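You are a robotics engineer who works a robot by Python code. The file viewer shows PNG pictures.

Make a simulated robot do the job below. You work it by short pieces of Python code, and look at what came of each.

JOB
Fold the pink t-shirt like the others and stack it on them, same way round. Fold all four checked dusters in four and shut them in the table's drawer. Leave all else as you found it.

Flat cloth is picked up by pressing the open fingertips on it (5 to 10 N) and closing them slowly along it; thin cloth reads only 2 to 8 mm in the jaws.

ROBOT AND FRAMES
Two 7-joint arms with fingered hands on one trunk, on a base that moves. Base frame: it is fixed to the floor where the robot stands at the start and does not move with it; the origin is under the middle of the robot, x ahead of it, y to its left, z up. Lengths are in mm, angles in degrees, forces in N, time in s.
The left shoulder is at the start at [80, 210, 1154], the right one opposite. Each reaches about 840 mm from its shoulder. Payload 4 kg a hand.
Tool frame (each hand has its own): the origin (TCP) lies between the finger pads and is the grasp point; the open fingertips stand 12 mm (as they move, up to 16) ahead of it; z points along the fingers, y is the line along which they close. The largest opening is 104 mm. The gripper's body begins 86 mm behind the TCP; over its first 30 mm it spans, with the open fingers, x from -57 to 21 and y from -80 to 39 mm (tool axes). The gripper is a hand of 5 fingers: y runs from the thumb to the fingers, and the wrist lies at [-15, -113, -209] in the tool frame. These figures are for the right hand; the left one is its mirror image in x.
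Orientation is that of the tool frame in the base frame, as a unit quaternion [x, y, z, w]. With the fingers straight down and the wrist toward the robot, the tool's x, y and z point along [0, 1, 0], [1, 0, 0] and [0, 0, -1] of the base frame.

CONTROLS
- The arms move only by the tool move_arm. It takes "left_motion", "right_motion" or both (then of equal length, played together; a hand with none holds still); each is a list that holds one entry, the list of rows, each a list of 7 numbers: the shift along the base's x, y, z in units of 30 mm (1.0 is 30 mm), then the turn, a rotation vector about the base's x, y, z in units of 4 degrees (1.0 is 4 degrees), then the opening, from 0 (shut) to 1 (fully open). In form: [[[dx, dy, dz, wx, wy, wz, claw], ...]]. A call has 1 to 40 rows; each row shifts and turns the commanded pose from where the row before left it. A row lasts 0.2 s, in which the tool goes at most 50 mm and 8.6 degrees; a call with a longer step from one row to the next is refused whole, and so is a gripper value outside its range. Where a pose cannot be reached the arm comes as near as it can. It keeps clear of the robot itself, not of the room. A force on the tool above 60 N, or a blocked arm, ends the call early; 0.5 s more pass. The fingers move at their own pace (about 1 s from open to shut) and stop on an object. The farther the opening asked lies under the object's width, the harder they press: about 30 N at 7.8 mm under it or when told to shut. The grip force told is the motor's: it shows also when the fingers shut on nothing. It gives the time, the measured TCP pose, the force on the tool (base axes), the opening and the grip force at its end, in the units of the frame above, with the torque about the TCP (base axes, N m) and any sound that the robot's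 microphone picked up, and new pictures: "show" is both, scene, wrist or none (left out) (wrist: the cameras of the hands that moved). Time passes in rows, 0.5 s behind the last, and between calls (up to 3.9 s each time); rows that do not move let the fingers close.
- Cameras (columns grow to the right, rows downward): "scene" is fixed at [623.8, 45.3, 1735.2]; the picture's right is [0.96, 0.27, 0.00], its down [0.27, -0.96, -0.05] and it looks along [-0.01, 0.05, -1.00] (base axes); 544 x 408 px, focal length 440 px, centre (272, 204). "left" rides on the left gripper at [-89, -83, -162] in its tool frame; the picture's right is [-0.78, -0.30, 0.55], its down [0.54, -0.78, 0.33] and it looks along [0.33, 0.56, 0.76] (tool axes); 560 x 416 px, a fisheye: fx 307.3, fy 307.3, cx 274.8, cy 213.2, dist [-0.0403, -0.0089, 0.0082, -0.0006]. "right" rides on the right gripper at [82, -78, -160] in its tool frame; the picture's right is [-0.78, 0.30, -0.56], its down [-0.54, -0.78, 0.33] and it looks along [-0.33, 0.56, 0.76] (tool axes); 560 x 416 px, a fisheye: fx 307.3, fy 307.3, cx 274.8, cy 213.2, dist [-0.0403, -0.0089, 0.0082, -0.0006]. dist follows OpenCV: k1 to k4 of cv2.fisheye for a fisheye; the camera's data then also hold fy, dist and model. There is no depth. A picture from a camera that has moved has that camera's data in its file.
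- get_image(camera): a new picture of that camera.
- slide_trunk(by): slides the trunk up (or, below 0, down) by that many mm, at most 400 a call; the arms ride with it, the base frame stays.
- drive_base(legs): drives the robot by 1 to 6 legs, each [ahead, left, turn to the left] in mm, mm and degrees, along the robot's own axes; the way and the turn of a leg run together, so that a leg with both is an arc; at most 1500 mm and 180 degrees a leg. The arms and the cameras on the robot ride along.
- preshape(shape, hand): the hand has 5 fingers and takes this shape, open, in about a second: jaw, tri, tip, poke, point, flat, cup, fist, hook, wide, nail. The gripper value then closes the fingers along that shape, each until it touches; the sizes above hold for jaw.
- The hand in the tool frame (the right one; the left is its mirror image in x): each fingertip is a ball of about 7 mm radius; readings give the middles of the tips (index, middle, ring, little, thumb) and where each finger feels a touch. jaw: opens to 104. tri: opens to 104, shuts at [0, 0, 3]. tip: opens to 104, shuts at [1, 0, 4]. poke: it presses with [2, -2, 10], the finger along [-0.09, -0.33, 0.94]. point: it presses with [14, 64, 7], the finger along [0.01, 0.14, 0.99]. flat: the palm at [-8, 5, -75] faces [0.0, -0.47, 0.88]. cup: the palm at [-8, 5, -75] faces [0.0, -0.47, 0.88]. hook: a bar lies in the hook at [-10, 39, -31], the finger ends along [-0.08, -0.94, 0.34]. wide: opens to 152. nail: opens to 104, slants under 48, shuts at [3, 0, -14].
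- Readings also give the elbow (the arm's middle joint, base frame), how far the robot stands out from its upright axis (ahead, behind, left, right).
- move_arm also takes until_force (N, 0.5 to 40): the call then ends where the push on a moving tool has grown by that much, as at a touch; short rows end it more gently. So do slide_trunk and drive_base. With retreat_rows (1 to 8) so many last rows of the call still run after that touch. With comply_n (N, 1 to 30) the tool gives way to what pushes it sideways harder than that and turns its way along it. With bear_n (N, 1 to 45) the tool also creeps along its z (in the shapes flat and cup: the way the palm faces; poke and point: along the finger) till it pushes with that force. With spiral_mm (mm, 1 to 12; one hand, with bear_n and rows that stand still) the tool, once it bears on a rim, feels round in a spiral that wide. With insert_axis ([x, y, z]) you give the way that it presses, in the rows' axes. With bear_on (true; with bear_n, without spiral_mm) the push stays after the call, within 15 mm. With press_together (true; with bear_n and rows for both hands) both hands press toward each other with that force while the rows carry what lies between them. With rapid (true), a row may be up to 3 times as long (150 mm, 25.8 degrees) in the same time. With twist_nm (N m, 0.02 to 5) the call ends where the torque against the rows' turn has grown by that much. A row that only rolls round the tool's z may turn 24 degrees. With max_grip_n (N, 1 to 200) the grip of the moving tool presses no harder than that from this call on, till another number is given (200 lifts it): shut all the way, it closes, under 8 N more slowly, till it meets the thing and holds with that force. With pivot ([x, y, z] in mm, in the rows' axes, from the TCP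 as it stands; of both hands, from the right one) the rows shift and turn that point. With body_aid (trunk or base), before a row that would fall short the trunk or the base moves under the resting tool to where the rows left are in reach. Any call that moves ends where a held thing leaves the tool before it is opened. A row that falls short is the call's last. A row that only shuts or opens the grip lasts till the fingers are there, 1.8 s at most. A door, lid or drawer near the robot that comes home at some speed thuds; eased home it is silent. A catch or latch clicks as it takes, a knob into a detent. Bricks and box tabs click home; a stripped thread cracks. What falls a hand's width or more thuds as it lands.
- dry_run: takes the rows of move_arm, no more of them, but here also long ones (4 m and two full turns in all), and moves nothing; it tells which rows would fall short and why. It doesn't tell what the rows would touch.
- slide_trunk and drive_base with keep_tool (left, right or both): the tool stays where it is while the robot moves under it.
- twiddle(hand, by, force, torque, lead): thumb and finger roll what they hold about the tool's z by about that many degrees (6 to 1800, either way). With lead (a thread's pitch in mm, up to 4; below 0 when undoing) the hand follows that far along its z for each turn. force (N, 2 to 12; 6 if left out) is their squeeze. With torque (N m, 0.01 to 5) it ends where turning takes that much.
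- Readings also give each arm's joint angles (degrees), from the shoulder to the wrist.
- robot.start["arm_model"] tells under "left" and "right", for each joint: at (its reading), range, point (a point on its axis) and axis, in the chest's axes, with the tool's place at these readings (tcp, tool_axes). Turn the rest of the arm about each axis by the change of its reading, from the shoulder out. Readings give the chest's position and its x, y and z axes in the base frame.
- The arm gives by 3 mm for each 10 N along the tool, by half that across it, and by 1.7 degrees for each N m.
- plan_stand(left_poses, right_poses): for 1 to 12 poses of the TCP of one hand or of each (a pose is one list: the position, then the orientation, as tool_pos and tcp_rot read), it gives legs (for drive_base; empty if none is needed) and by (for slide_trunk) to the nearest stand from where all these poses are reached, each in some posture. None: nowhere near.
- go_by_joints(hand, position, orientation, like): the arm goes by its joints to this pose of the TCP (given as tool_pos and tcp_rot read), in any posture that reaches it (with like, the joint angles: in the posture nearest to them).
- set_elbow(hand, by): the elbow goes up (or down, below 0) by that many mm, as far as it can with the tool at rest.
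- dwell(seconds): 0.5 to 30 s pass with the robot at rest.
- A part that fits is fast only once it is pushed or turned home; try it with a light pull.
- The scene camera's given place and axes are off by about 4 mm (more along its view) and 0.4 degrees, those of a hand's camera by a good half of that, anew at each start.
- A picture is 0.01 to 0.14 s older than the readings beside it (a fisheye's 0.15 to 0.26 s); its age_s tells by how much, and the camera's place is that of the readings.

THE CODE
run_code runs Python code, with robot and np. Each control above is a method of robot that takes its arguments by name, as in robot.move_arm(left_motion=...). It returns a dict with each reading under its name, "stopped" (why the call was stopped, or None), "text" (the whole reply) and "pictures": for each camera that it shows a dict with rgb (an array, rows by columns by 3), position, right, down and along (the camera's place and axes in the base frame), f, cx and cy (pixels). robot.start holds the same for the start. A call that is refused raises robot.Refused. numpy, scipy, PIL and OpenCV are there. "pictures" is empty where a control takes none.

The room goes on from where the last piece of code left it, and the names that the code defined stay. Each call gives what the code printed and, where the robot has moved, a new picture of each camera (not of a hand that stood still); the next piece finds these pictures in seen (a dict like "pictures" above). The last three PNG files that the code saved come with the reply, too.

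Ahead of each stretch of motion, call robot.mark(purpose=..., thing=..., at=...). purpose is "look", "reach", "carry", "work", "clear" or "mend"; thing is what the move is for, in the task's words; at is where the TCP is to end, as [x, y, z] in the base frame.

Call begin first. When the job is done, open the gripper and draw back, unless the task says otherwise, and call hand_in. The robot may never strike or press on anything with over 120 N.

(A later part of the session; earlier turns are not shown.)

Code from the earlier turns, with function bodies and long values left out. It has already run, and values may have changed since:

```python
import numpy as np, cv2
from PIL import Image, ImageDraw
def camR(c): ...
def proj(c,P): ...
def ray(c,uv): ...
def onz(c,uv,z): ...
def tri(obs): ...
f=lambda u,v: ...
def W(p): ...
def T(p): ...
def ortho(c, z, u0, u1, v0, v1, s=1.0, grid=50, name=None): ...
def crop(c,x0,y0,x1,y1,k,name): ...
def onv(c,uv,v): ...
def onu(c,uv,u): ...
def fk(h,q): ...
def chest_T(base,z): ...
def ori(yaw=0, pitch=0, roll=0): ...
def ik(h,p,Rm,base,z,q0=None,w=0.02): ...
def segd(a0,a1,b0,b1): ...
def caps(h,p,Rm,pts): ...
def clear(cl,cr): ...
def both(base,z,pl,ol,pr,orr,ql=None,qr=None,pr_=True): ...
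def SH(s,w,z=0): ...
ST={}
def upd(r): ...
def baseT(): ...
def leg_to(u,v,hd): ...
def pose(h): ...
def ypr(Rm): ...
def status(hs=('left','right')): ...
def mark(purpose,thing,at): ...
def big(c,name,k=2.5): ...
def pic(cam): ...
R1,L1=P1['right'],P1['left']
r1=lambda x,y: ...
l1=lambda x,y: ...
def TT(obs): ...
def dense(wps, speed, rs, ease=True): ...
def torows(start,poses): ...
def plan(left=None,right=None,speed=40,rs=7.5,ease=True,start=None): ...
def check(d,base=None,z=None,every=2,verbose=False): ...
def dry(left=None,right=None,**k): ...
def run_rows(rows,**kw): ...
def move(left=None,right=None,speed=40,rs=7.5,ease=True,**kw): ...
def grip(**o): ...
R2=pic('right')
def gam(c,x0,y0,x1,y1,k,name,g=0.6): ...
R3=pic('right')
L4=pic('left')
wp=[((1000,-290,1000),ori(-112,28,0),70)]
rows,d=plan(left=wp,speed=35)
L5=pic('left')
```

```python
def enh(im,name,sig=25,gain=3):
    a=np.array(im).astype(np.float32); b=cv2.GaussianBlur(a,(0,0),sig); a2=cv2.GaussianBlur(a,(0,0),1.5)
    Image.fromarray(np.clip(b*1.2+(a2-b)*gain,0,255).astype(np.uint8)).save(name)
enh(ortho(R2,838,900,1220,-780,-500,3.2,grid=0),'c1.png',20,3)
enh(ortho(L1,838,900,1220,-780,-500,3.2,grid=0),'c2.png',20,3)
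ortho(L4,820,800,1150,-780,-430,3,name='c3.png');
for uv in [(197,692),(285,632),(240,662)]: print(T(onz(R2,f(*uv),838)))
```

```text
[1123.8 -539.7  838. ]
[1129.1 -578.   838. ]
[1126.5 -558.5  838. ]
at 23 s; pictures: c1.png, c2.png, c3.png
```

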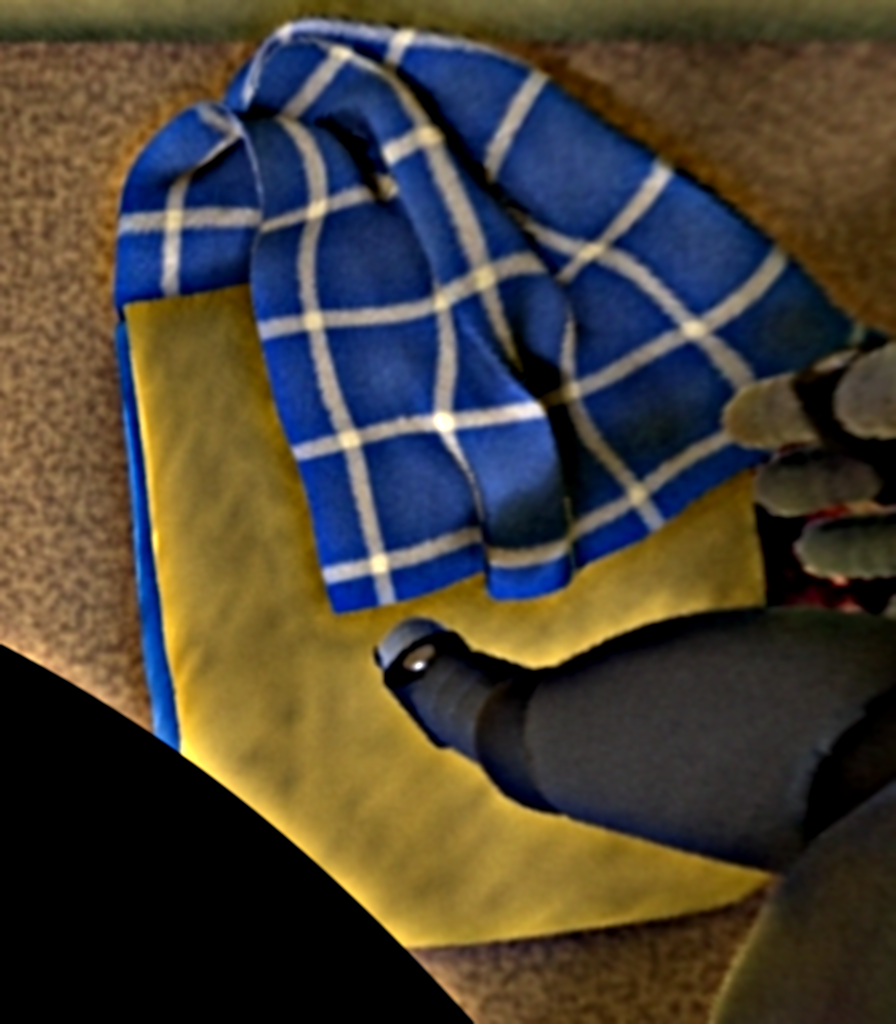

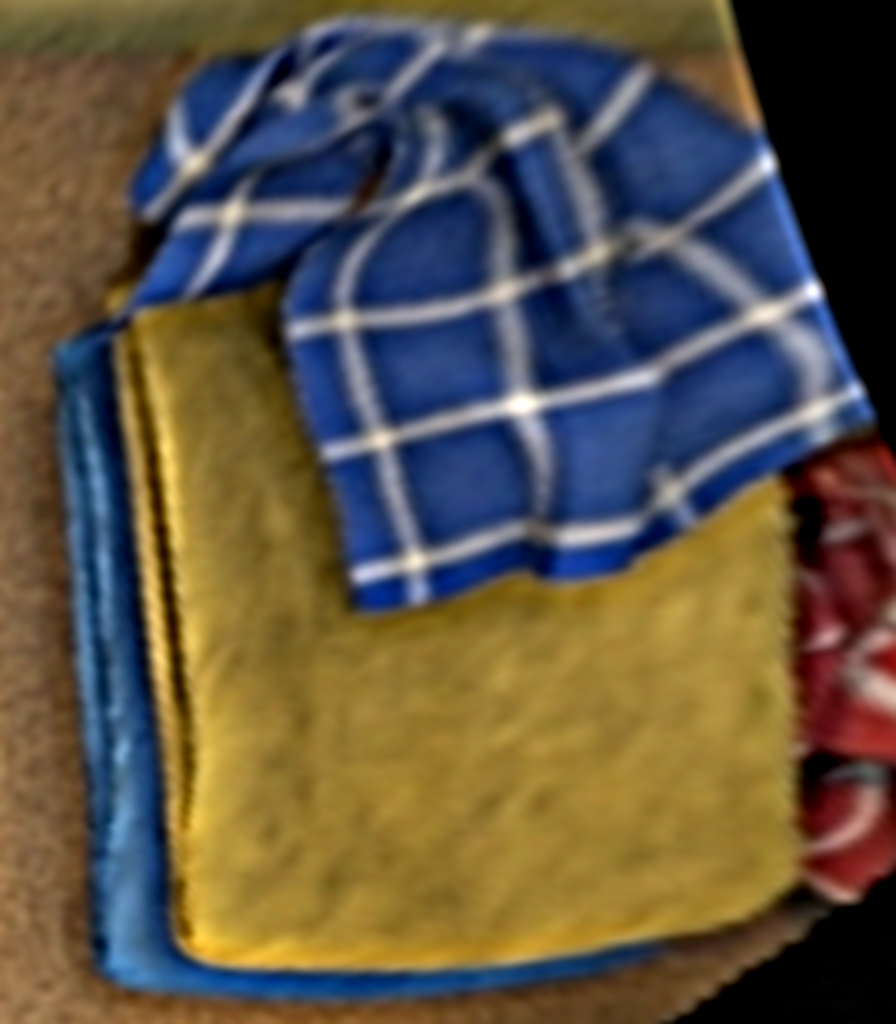

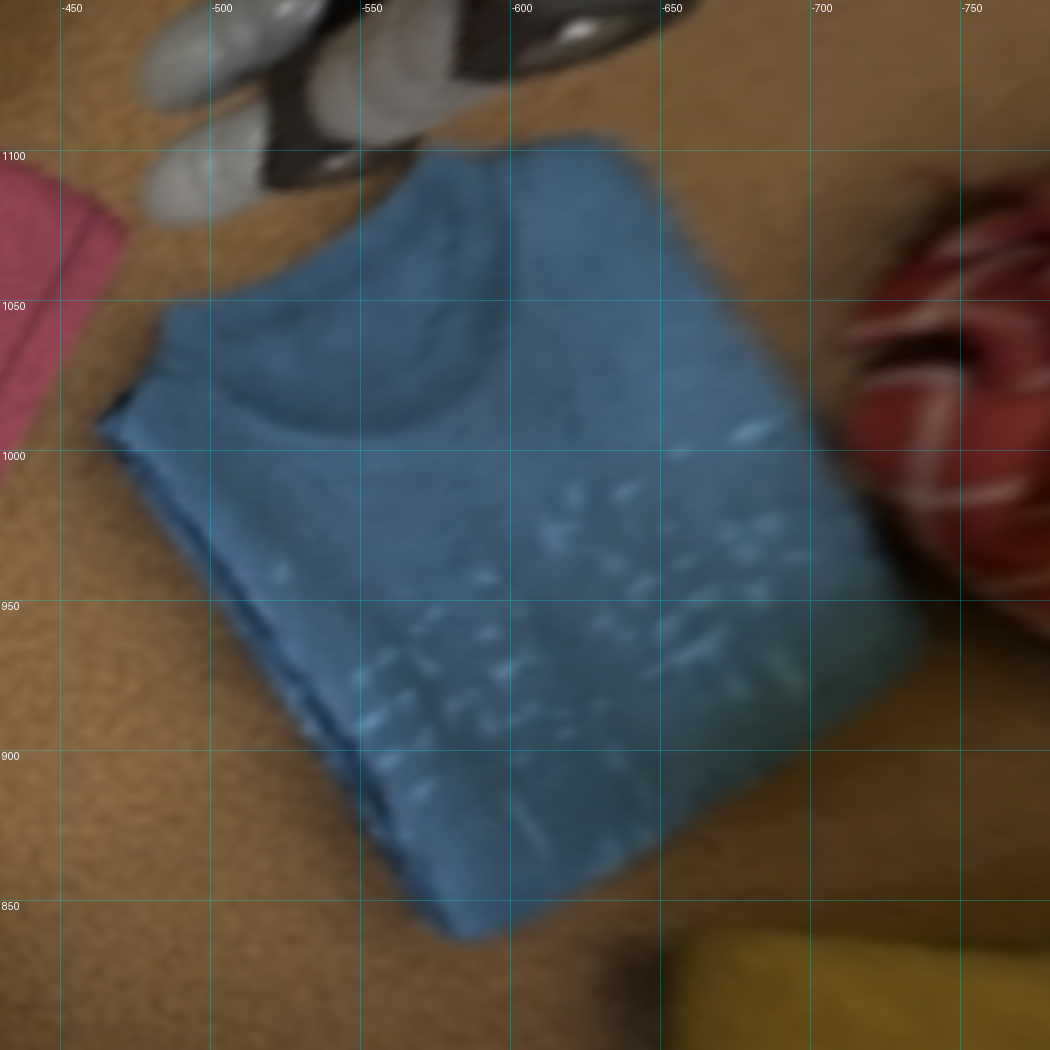

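```python
wp=[((750,-470,1088),ori(15,18,0)),((720,-432,1005),ori(40,8,0)),((708,-420,935),ori(52,0,0))]
rows,d=plan(right=wp,speed=16,rs=5); check(d)
mark('mend','yellow t-shirt',(708,-420,935))
run_rows(rows); status()
L6=pic('left'); big(L6,'b.png',2.5)
```

```text
rows 18 clear (236, ('fing', 'hand'), 16) {'right': {'err': 0, 'elbz': 931, 'umax': 808, 'vmin': -586, 'wristtop': 1321, 'q': [-19, 16, 9, 116, 34, -111, -48]}}
  >> right joints allow a turn about the tool's z of: [100.0, -180.0]
t 27.1 stopped None base [ 402.4 -230.4  -25. ] chest z 1224.1
  left [ 999.6 -290.8 1000.6] ypr [-111.9   28.4   -0. ] w 72.7 g 0.1 F [ 0.7 -2.5  0.9] q [  22   56   -2   48   70 -111  -84] elb [ 799.5  -87.6 1040. ]
  right [ 708.2 -419.7  935.3] ypr [52.2 -0.2 -0.2] w 0.0 g 30.0 F [-0.9 -4.3 -1.6] q [ -19   15    8  117   34 -112  -48] elb [ 446.2 -458.4  930. ]
at 27 s; pictures: scene, right, b.png
```

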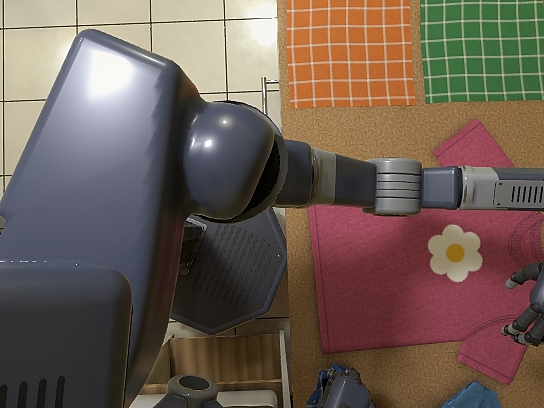

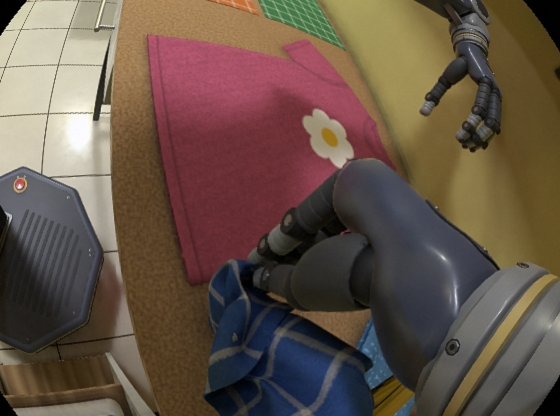

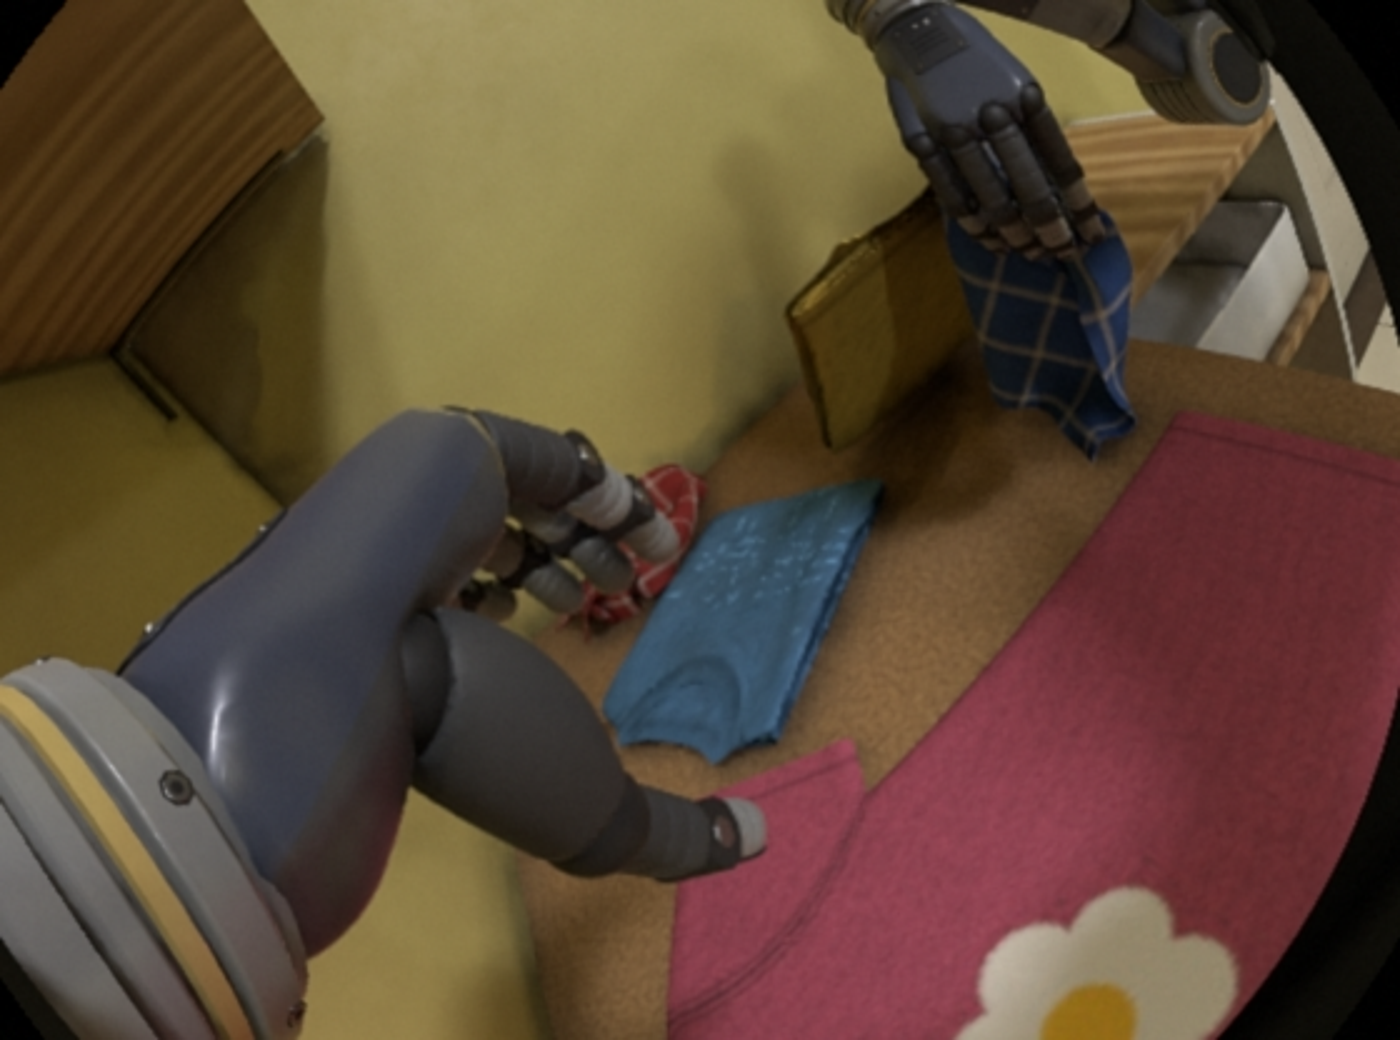

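```python
R6=pic('right')
gam(L6,300,50,470,200,6,'c1.png',0.6); gam(R6,190,240,450,416,4,'c2.png',0.6)
A=np.array([832,-668,810.])
d_=T(ray(L6,f(790,314))); c_=T(L6['position'])
for t_ in np.arange(400,620,15):
    p=c_+d_*t_; print(p,round(np.linalg.norm(p-A)))
print(T(onz(L6,f(832,448),805)),T(onz(L6,f(950,358),805)))
```

```text
[ 851.6 -483.4  987.9] 257
[ 847.1 -497.   983.6] 244
[ 842.5 -510.7  979.3] 231
[ 838.  -524.3  975.1] 219
[ 833.4 -538.   970.8] 207
[ 828.9 -551.6  966.5] 195
[ 824.3 -565.3  962.3] 184
[ 819.8 -578.9  958. ] 173
[ 815.3 -592.5  953.7] 163
[ 810.7 -606.2  949.5] 154
[ 806.2 -619.8  945.2] 146
[ 801.6 -633.5  940.9] 139
[ 797.1 -647.1  936.6] 133
[ 792.5 -660.8  932.4] 129
[ 788.  -674.4  928.1] 126
[ 822.7 -700.4  805. ] [ 695.4 -664.7  805. ]
at 30 s; pictures: c1.png, c2.png
```

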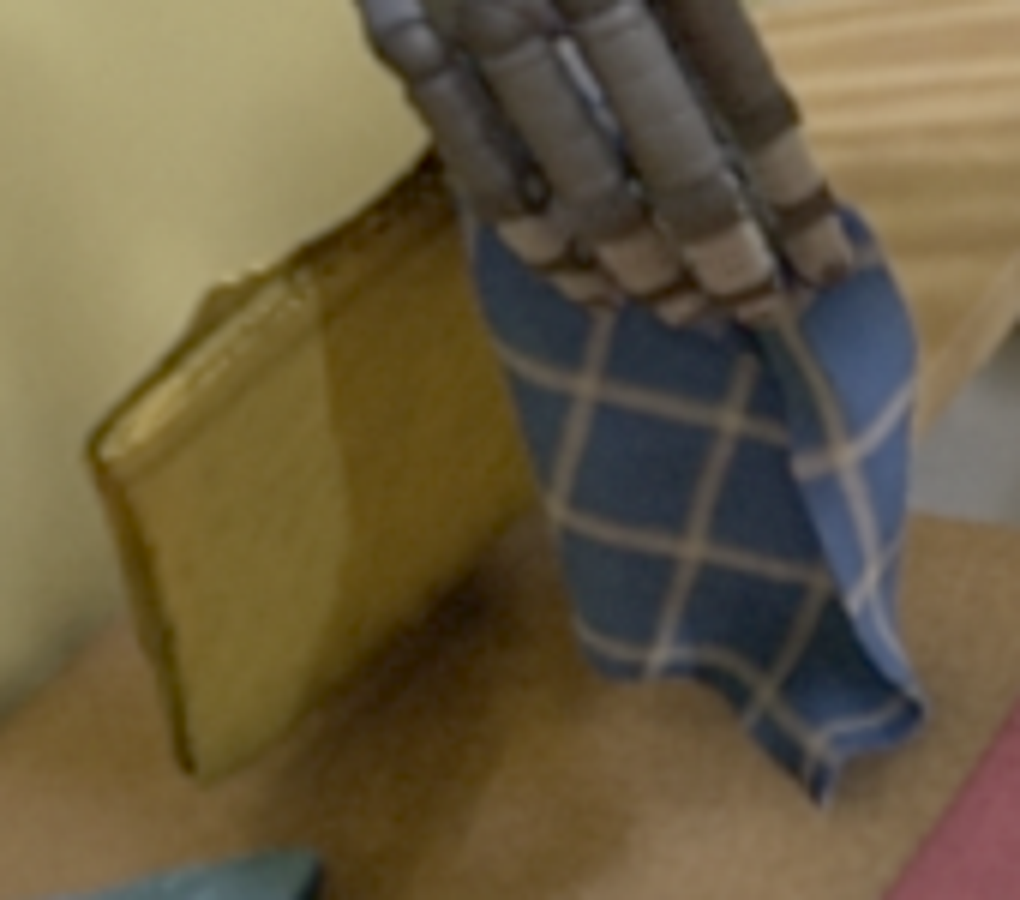

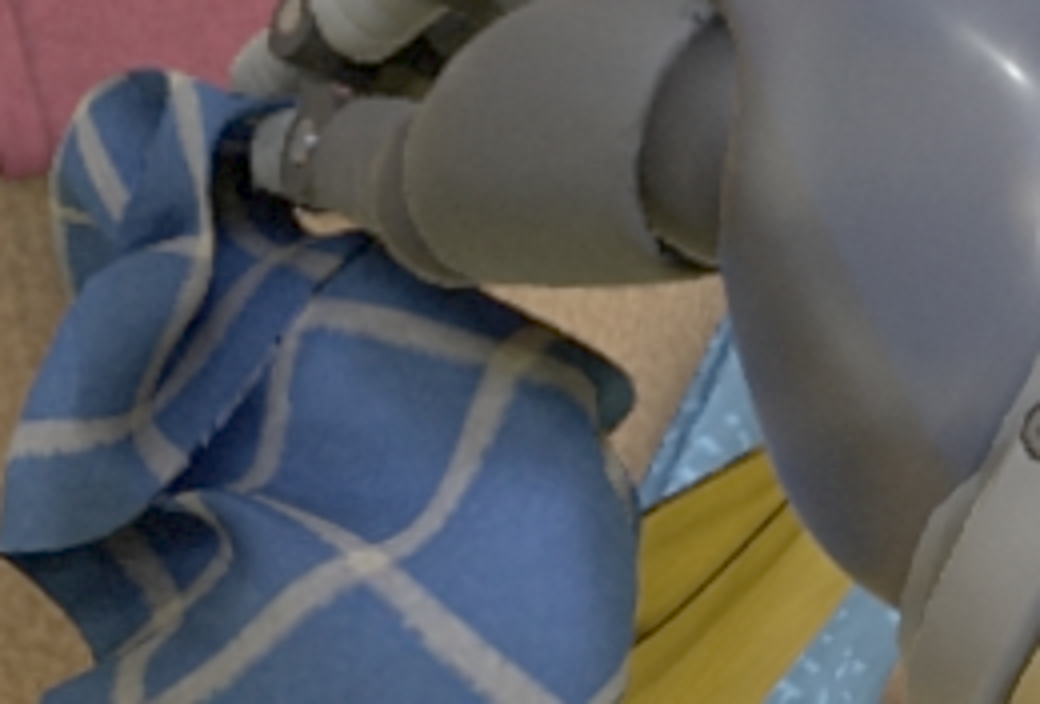

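```python
wp=[((710,-390,895),ori(52,0,0)),((712,-375,850),ori(52,0,0))]
rows,d=plan(right=wp,speed=14,rs=5); check(d)
mark('mend','yellow t-shirt',(712,-375,850))
run_rows(rows); status()
L7=pic('left'); gam(L7,260,40,520,260,5,'b.png',0.7)
```

```text
rows 8 clear (217, ('up', 'hand'), 4) {'right': {'err': 0, 'elbz': 924, 'umax': 775, 'vmin': -564, 'wristtop': 1199, 'q': [-25, 4, 4, 109, 30, -90, -50]}}
  >> right joints allow a turn about the tool's z of: [120.0, -180.0]
t 32.3 stopped None base [ 402.4 -230.4  -25. ] chest z 1224.1
  left [ 999.6 -290.8 1000.7] ypr [-111.9   28.4   -0. ] w 72.7 g 0.2 F [ 0.1 -2.4  0.4] q [  22   56   -2   48   70 -111  -84] elb [ 800.4  -87.9 1040. ]
  right [ 711.6 -375.7  849.7] ypr [52.1 -0.   0.2] w 0.0 g 30.3 F [-1.1 -3.7 -0.5] q [-24   4   4 110  30 -90 -50] elb [ 384.5 -454.3  924. ]
at 32 s; pictures: scene, right, b.png
```

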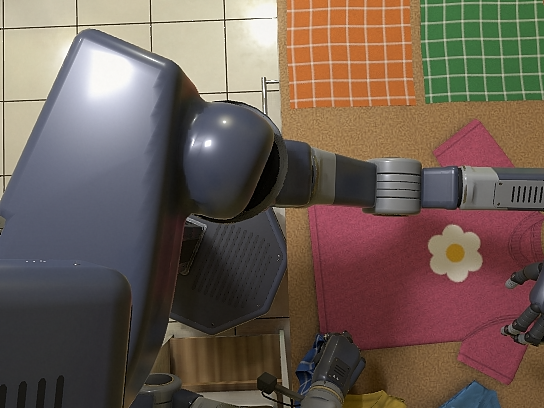

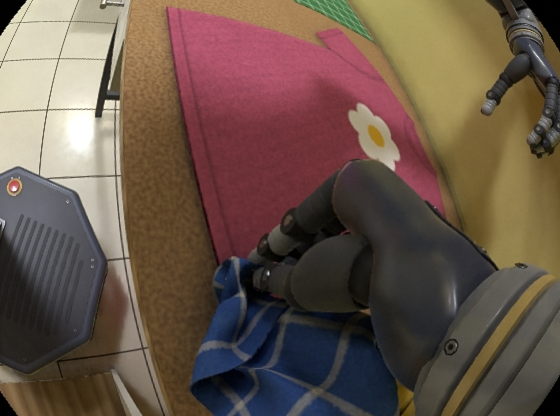

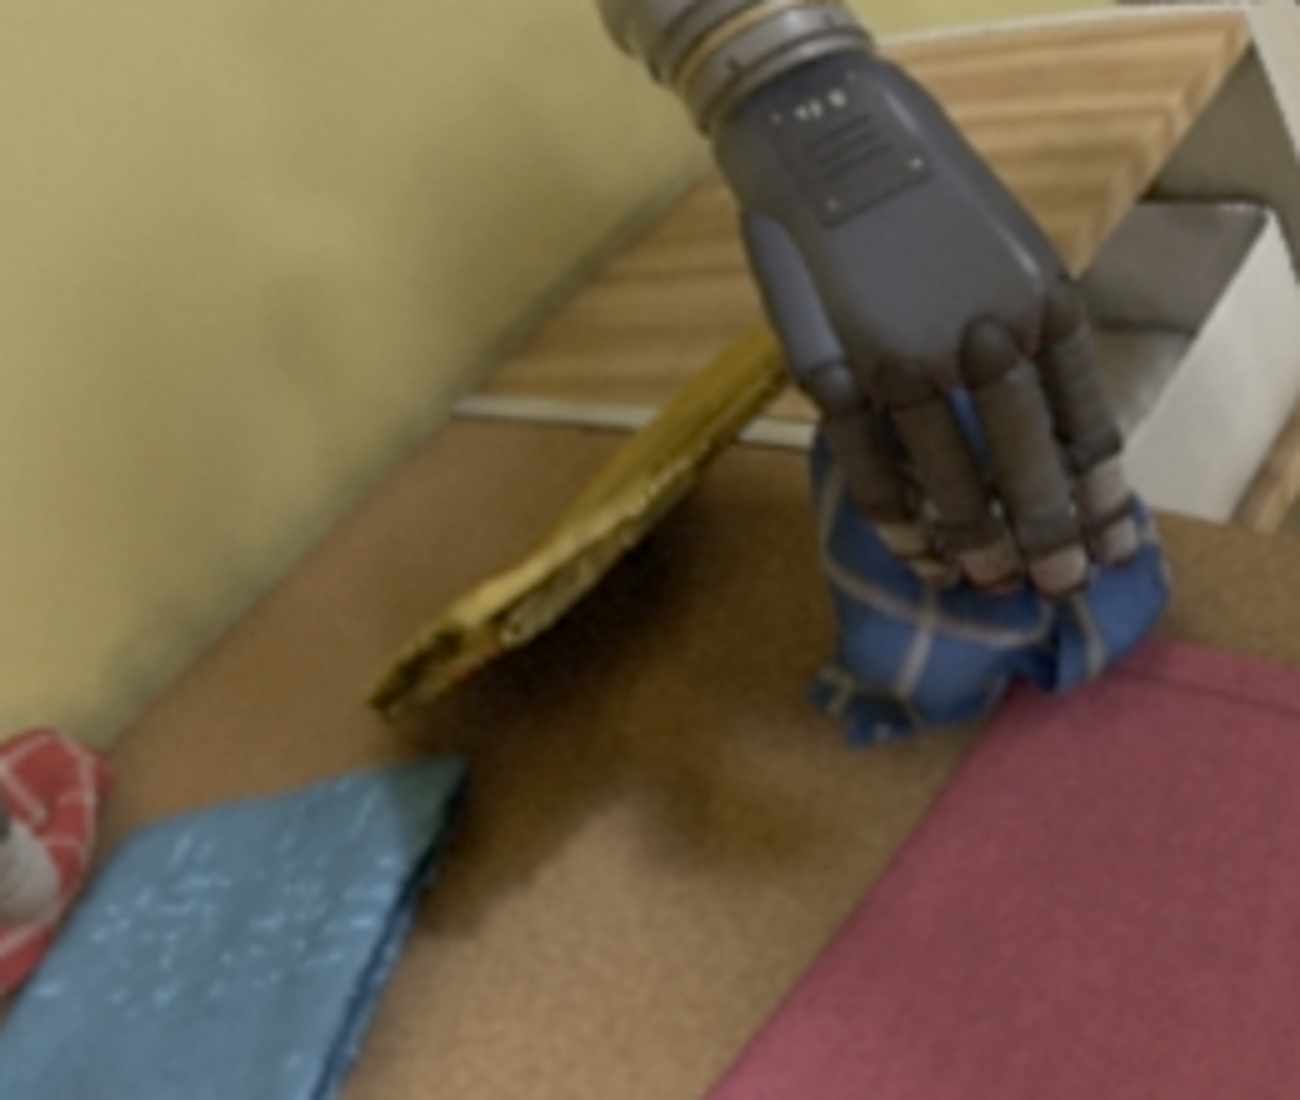

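```python
S7=pic('scene'); R7=pic('right')
gam(S7,280,320,440,408,8,'c1.png',0.8); gam(L7,320,90,430,195,10,'c2.png',0.6)
```

```text
at 33 s; pictures: c1.png, c2.png
```

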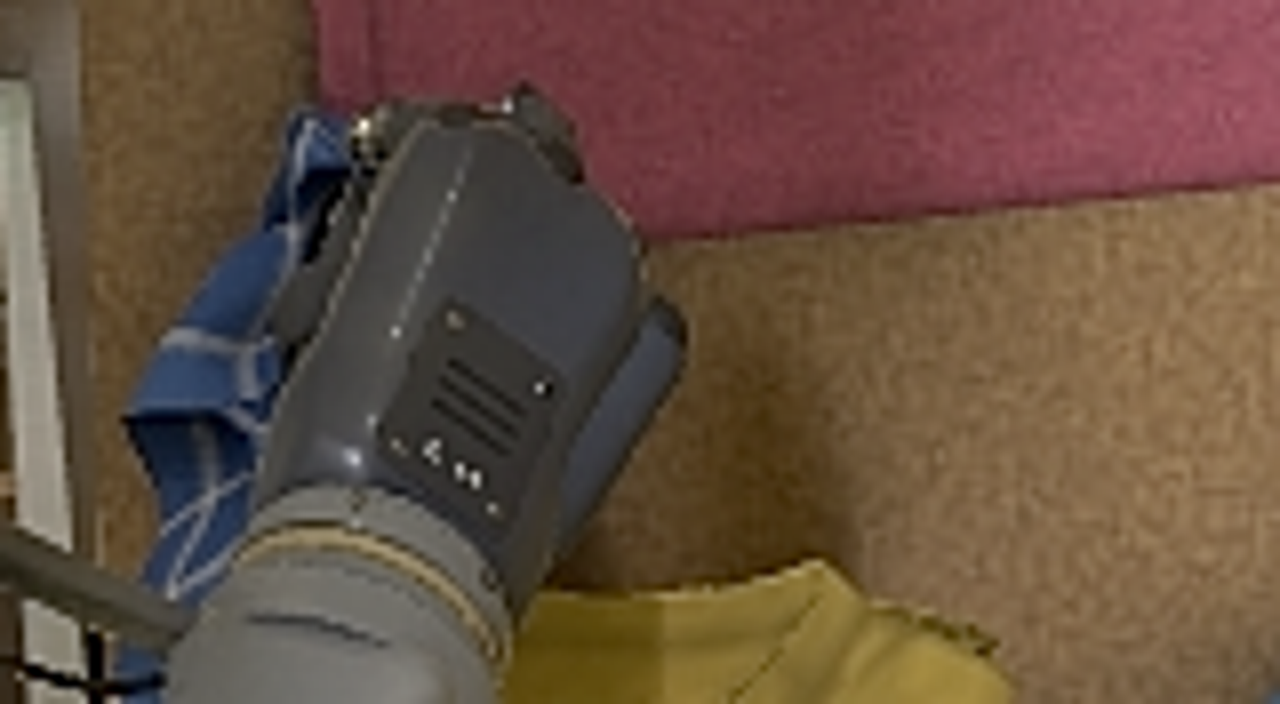

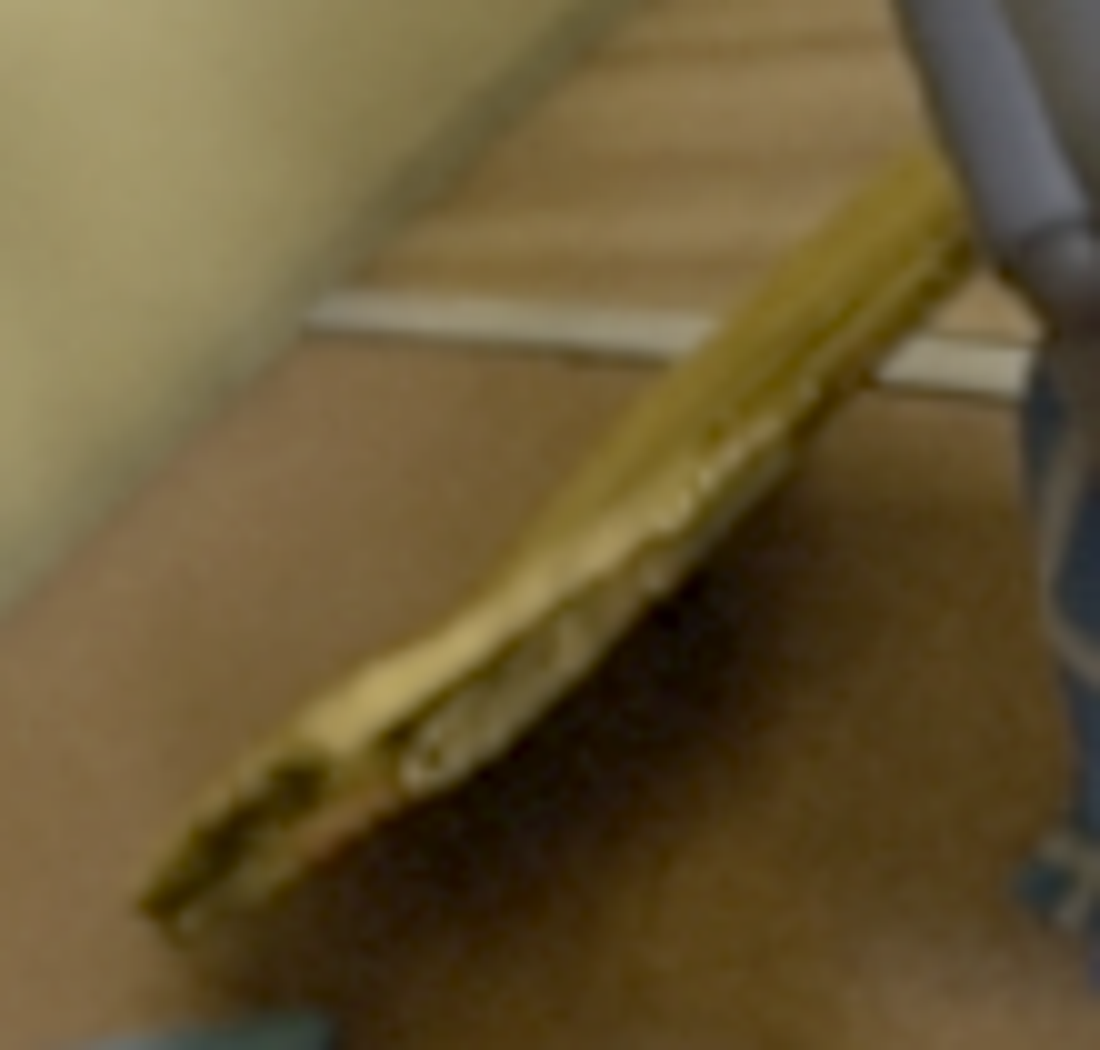

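```python
s7=lambda x,y:(280+x/8,320+y/8); l7=lambda x,y:(320+x/10,90+y/10)
print('hem corner',TT([(S7,s7(995,645)),(L7,l7(415,775))]))
print('collar tip',TT([(S7,s7(818,562)),(L7,l7(665,520))]))
print('collar mid',TT([(S7,s7(600,592)),(L7,l7(900,300))]))
print('A',T(onz(L7,l7(160,915),808)))
for z in (880,900,920): print(z,T(onz(S7,s7(995,645),z)),T(onz(S7,s7(818,562),z)))
```

```text
hem corner (array([ 839. , -475.4,  903.1]), [array([-0.9, -0.7]), array([-1.3,  0.1])])
collar tip (array([ 796.3, -450.1,  917.1]), [array([-0.6, -0.5]), array([-1. ,  0.1])])
collar mid (array([ 744.5, -453. ,  915.4]), [array([-1.9, -2. ]), array([-3.1,  0.2])])
A [ 826.2 -676.9  808. ]
880 [ 847.1 -485.8  880. ] [ 806.  -464.9  880. ]
900 [ 841.5 -477.9  900. ] [ 801.4 -457.5  900. ]
920 [ 835.9 -470.   920. ] [ 796.8 -450.1  920. ]
at 33 s; pictures: none, as the robot has not moved
```

```python
for yl in (-120,-130):
    oL=ori(yl,0,0)
    dry(left=[((880,-470,1000),ori(yl,8,0),104),((790,-545,935),oL,104),((790,-560,832),oL,104)])
for p,o in [((590,-320,850),ori(52)),((570,-440,850),ori(65)),((620,-400,1000),ori(52))]:
    both(baseT(),1224,(790,-560,832),ori(-125),p,o,np.array(ST['left_joint angles']),np.array(ST['right_joint angles']))
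    dry(right=[(p,o)])
```

```text
rows 13 clear (0, ('cam', 'wrist'), 12) {'left': {'err': 0, 'elbz': 1005, 'umax': 1130, 'vmin': -621, 'wristtop': 1250, 'q': [-18, 46, -23, 49, 49, -75, -63]}}
every row is in reach
left fingertips at the last pose, as now bent (base frame): [[908.0, -331.0, 828.0], [925.0, -335.0, 828.0], [940.0, -339.0, 832.0], [955.0, -344.0, 845.0], [932.0, -250.0, 829.0]]
rows 13 clear (17, ('cam', 'wrist'), 12) {'left': {'err': 0, 'elbz': 1022, 'umax': 1133, 'vmin': -622, 'wristtop': 1250, 'q': [-19, 51, -23, 41, 53, -79, -75]}}
every row is in reach
left fingertips at the last pose, as now bent (base frame): [[902.0, -328.0, 828.0], [917.0, -335.0, 828.0], [932.0, -342.0, 832.0], [945.0, -348.0, 845.0], [939.0, -252.0, 829.0]]
 L [-19  49 -21  45  50 -77 -69] 0 R [-29 -22  -7 128  22 -79 -41] 0 clear (77, ('up', 'hand')) elb z 1012 953
rows 5 clear (216, ('up', 'hand'), 2) {'right': {'err': 0, 'elbz': 924, 'umax': 758, 'vmin': -529, 'wristtop': 1119, 'q': [-30, -22, -6, 128, 22, -79, -41]}}
every row is in reach
right fingertips at the last pose, as now bent (base frame): [[655.0, -117.0, 845.0], [673.0, -123.0, 846.0], [685.0, -134.0, 849.0], [701.0, -138.0, 862.0], [660.0, -128.0, 847.0]]
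 L [-19  49 -21  45  50 -77 -69] 0 R [ -16  -16   19  124   44 -106  -78] 0 clear (128, ('cam', 'hand')) elb z 1012 941
rows 5 clear (233, ('up', 'hand'), 0) {'right': {'err': 0, 'elbz': 924, 'umax': 755, 'vmin': -601, 'wristtop': 1119, 'q': [-15, -16, 18, 124, 44, -106, -79]}}
every row is in reach
right fingertips at the last pose, as now bent (base frame): [[671.0, -238.0, 845.0], [690.0, -241.0, 846.0], [704.0, -249.0, 849.0], [720.0, -249.0, 862.0], [679.0, -248.0, 847.0]]
 L [-19  49 -21  45  50 -77 -69] 0 R [  32   24  -47  137   57 -115  -19] 0 clear (69, ('fore', 'hand')) elb z 1012 944
rows 6 clear (219, ('up', 'hand'), 0) {'right': {'err': 0, 'elbz': 924, 'umax': 765, 'vmin': -615, 'wristtop': 1269, 'q': [32, 24, -47, 137, 57, -115, -19]}}
every row is in reach
right fingertips at the last pose, as now bent (base frame): [[708.0, -184.0, 995.0], [726.0, -190.0, 996.0], [738.0, -201.0, 999.0], [753.0, -205.0, 1012.0], [713.0, -195.0, 997.0]]
at 33 s; pictures: scene
```

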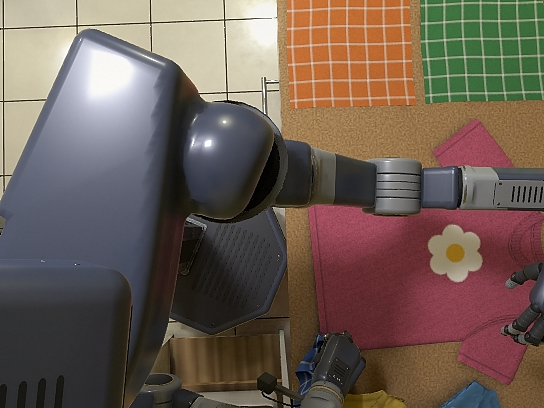

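```python
oL=ori(-130,0,0); oR=ori(58,0,0)
wl=[((880,-460,1000),ori(-125,10,0),104),((782,-555,945),oL,104)]
wr=[((685,-385,850),ori(55),0),((660,-400,848),oR,0)]
rows,d=plan(left=wl,right=wr); check(d)
mark('mend','yellow t-shirt',(782,-560,829))
run_rows(rows); status()
L8=pic('left'); big(L8,'b.png',2.5)
```

```text
rows 10 clear (91, ('hand', 'wrist'), 9) {'left': {'err': 0, 'elbz': 1033, 'umax': 1130, 'vmin': -617, 'wristtop': 1246, 'q': [-18, 56, -22, 56, 53, -92, -62]}, 'right': {'err': 0, 'elbz': 924, 'umax': 772, 'vmin': -556, 'wristtop': 1119, 'q': [-20, -3, 8, 115, 35, -96, -61]}}
  >> left joints allow a turn about the tool's z of: [50.0, -190.0] | right joints allow a turn about the tool's z of: [120.0, -30.0]
t 36.2 stopped None base [ 402.4 -230.4  -25. ] chest z 1224.8
  left [ 781.2 -555.7  944.5] ypr [-129.9   -0.1   -0.2] w 104.0 g 0.1 F [-0.4 -1.5  0.9] q [-17  55 -24  57  54 -92 -60] elb [ 743.2 -227.1 1039. ]
  right [ 660.7 -399.6  847.8] ypr [57.9  0.1  0.2] w 0.0 g 30.1 F [-2.  -4.6 -1.5] q [-20  -4   7 116  35 -96 -61] elb [ 346.2 -449.3  927. ]
at 36 s; pictures: scene, right, left, b.png
```

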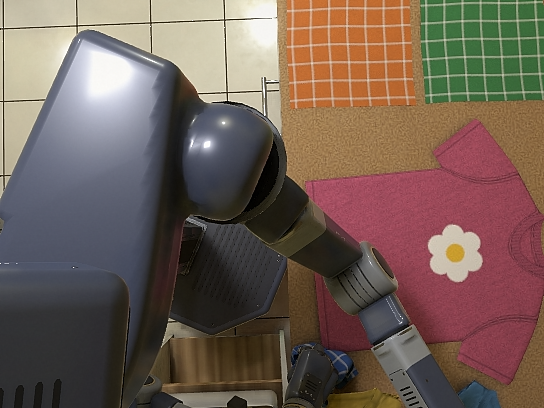

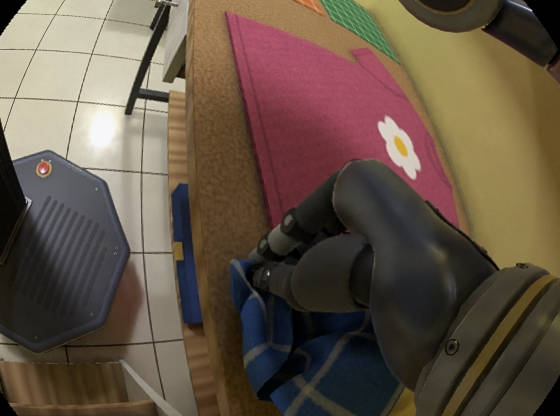

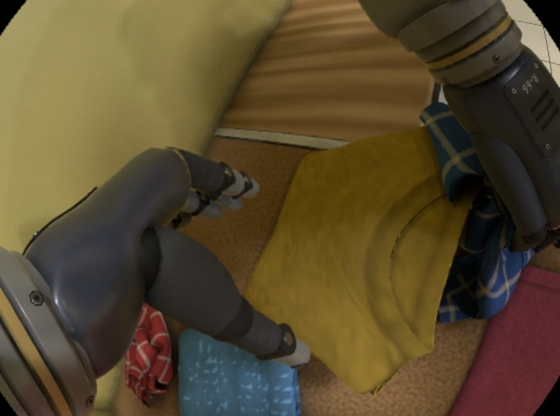

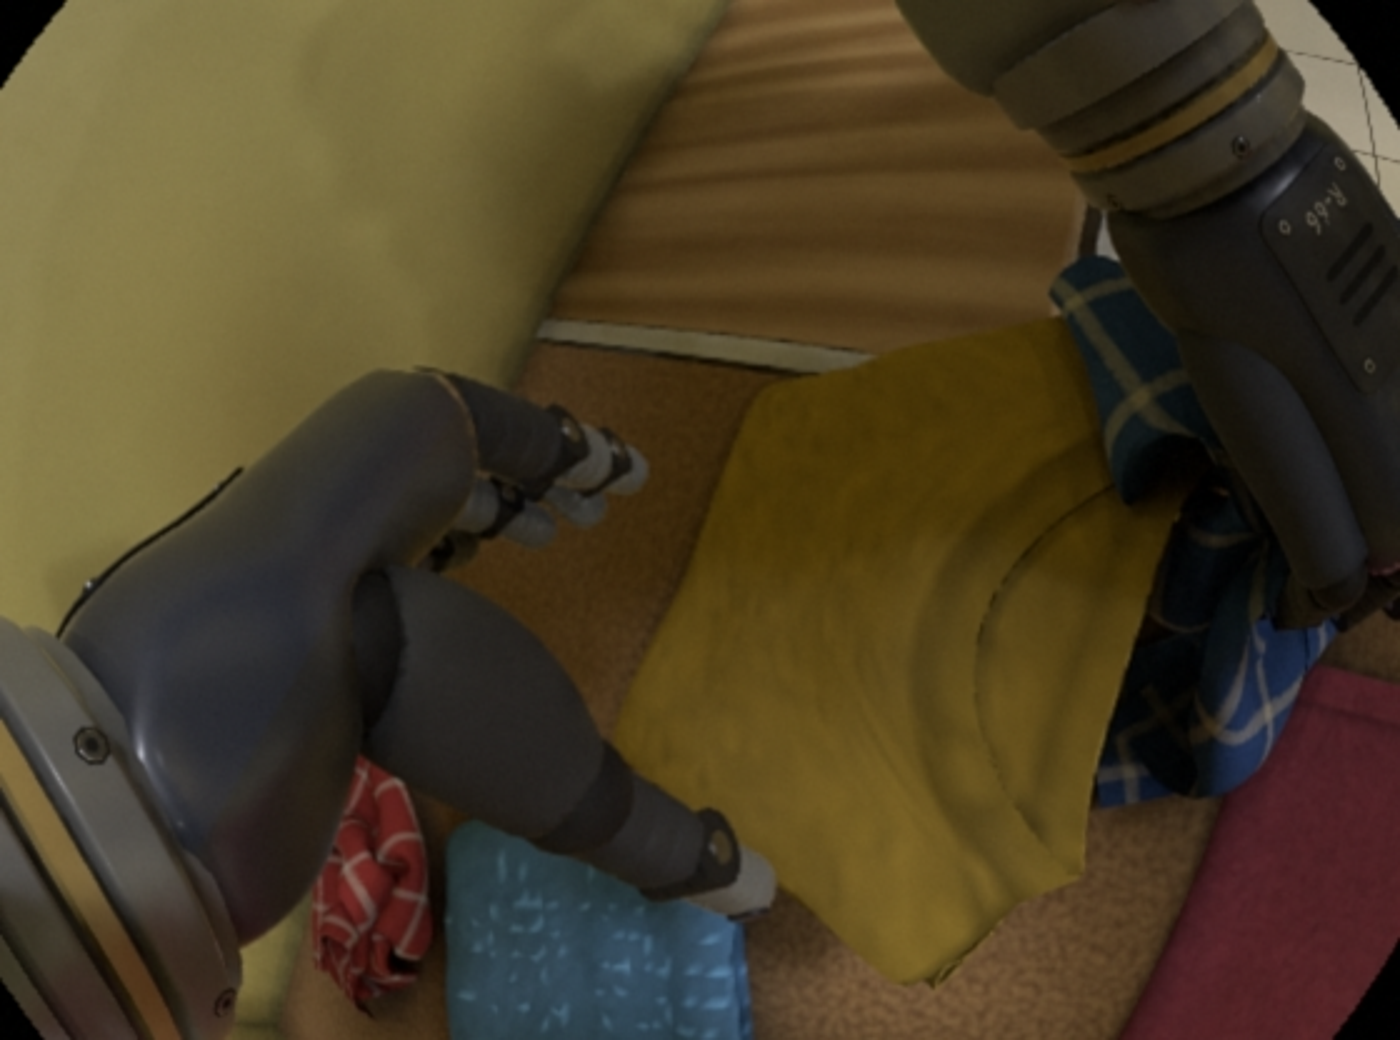

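```python
def camintool(c,h):
    p,Rm=pose(h); np.set_printoptions(precision=3)
    print(Rm.T@(T(c['position'])-p), Rm.T@T(c['right']),Rm.T@T(c['along']),c['f'],c['cx'],c['cy'],c['age_s']); np.set_printoptions(precision=1)
    tips=np.array(ST[h+'_fingertips']); print(proj(c,[W(p+Rm@t_) for t_ in tips]))
camintool(L8,'left'); camintool(seen['right'],'right')
L9=pic('left'); camintool(L9,'left')
Image.fromarray(np.hstack([L5['rgb'],L9['rgb']])).save('c1.png')
print(ST['left_wrist_torque'],ST['right_wrist_torque'])
```

```text
[ -86.267  -83.224 -148.33 ] [-0.775 -0.301  0.555] [0.334 0.551 0.765] 307.3 274.8 213.2 0.237
[[245.5 188.6]
 [229.5 202.3]
 [210.8 211.3]
 [181.3 218.6]
 [290.4 352.8]]
[  81.562  -76.949 -159.372] [-0.776  0.295 -0.557] [-0.335  0.556  0.761] 307.3 274.8 213.2 0.19
[[259.9 261.5]
 [282.8 274.3]
 [301.2 290.8]
 [330.4 296.8]
 [268.6 279.5]]
[ -86.267  -83.224 -148.43 ] [-0.775 -0.301  0.555] [0.334 0.551 0.765] 307.3 274.8 213.2 0.225
[[245.6 188.6]
 [229.6 202.4]
 [210.9 211.3]
 [181.4 218.6]
 [290.5 352.7]]
[1.01, 0.23, -0.02] [0.79, 0.19, 0.1]
at 37 s; pictures: c1.png
```

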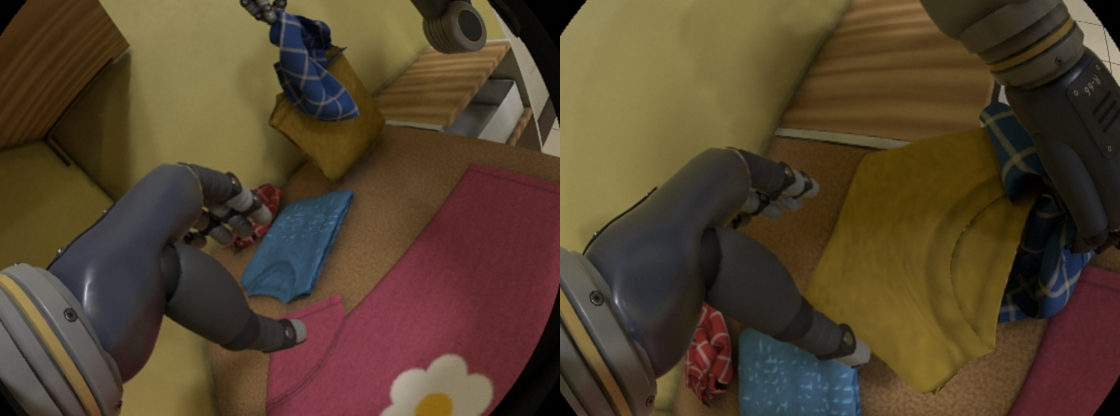

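```python
move(left=[((778,-560,880),oL,104)],speed=18)
r=move(left=[((778,-565,818),oL,104)],speed=5,ease=False,until_force=8)
print(r['text'][:1500]); status()
L9=pic('left'); big(L9,'b.png',2.5)
```

```text
>> left joints allow a turn about the tool's z of: [40.0, -100.0]
  >> left joints allow a turn about the tool's z of: [30.0, -90.0] | stopped in row 12 (left hand): the force on the tool changed by as much as was asked; the commanded pose now lies on the row's line, as far along as the tool got
t: 41.2
left_tool_pos: [914.0, -301.4, 833.9]
left_tcp_rot: [0.981, -0.192, 0.003, 0.001]
left_ft_force: [1.1, 0.6, 3.1]
left_wrist_torque: [-0.15, 0.05, -0.08]
left_width: 95.1
left_grip_force: 0.1
left_shape: jaw
left_fingertips: [[-5.9, 58.2, 2.5], [11.6, 58.6, 4.2], [28.1, 60.0, 0.8], [43.3, 55.9, -17.2], [-0.1, -56.0, 2.3]]
left_touch: [-, [8.2, 62.1, 10.6], -, -, [-0.3, -59.2, 7.3]]
left_joint angles: [-19.8, 49.5, -23.8, 44.8, 52.7, -78.4, -71.8]
left_elbow: [755.0, 10.0, 1016.0]
right_tool_pos: [750.8, -179.0, 848.4]
right_tcp_rot: [0.125, 0.992, 0.002, -0.002]
right_ft_force: [-0.8, -4.7, -0.5]
right_wrist_torque: [0.69, -0.03, 0.13]
right_width: 0.0
right_grip_force: 30.0
right_shape: jaw
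right_fingertips: [[6.9, 4.8, 5.0], [-11.7, 4.9, 4.2], [-27.2, -0.7, 0.6], [-43.4, 0.3, -11.3], [-2.3, -4.1, 3.0]]
right_joint angles: [-20.4, -3.8, 7.2, 115.8, 35.2, -95.9, -60.6]
right_elbow: [467.0, -322.0, 927.0]
left joints allow a turn about the tool's z of: [30.0, -90.0]
trunk travel left (down, up): [-600.0, 240.0]
robot x, y, heading: [453.6, -96.4, -7.2]
stands out: [580.0, 270.0, 290.0, 290.0]
chest position: [455.3, -98.2, 1224.8]
chest axes: [[0.9922, -0.1249, -0.0019], [0.1249, 0.9922, 0.0005], [0.0018, -0.0007, 1.0]]
stopped in row 12 (left hand): the force on the tool changed by as much as was asked; the commanded pose now lies on the row's line, as far along as the tool got
t 41.2 stopped stopped in row 12 (left hand): the force on the tool changed by as much as was asked; the commanded pose now lies on the row's line, as far along as the tool got base [ 402.4 -230.4  -25. ] chest z 1224.8
  left [ 778.1 -566.4  833.9] ypr [-129.9    0.     0.4] w 95.1 g 0.1 F [1.2 0.2 3.1] q [-20  50 -24  45  53 -78 -72] elb [ 721.9 -221.3 1016. ]
  right [ 660.1 -399.9  848.4] ypr [57.8  0.2  0.3] w 0.0 g 30.0 F [-2.2 -4.2 -0.5] q [-20  -4   7 116  35 -96 -61] elb [ 346.2 -449.3  927. ]
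at 41 s; pictures: scene, left, b.png
```

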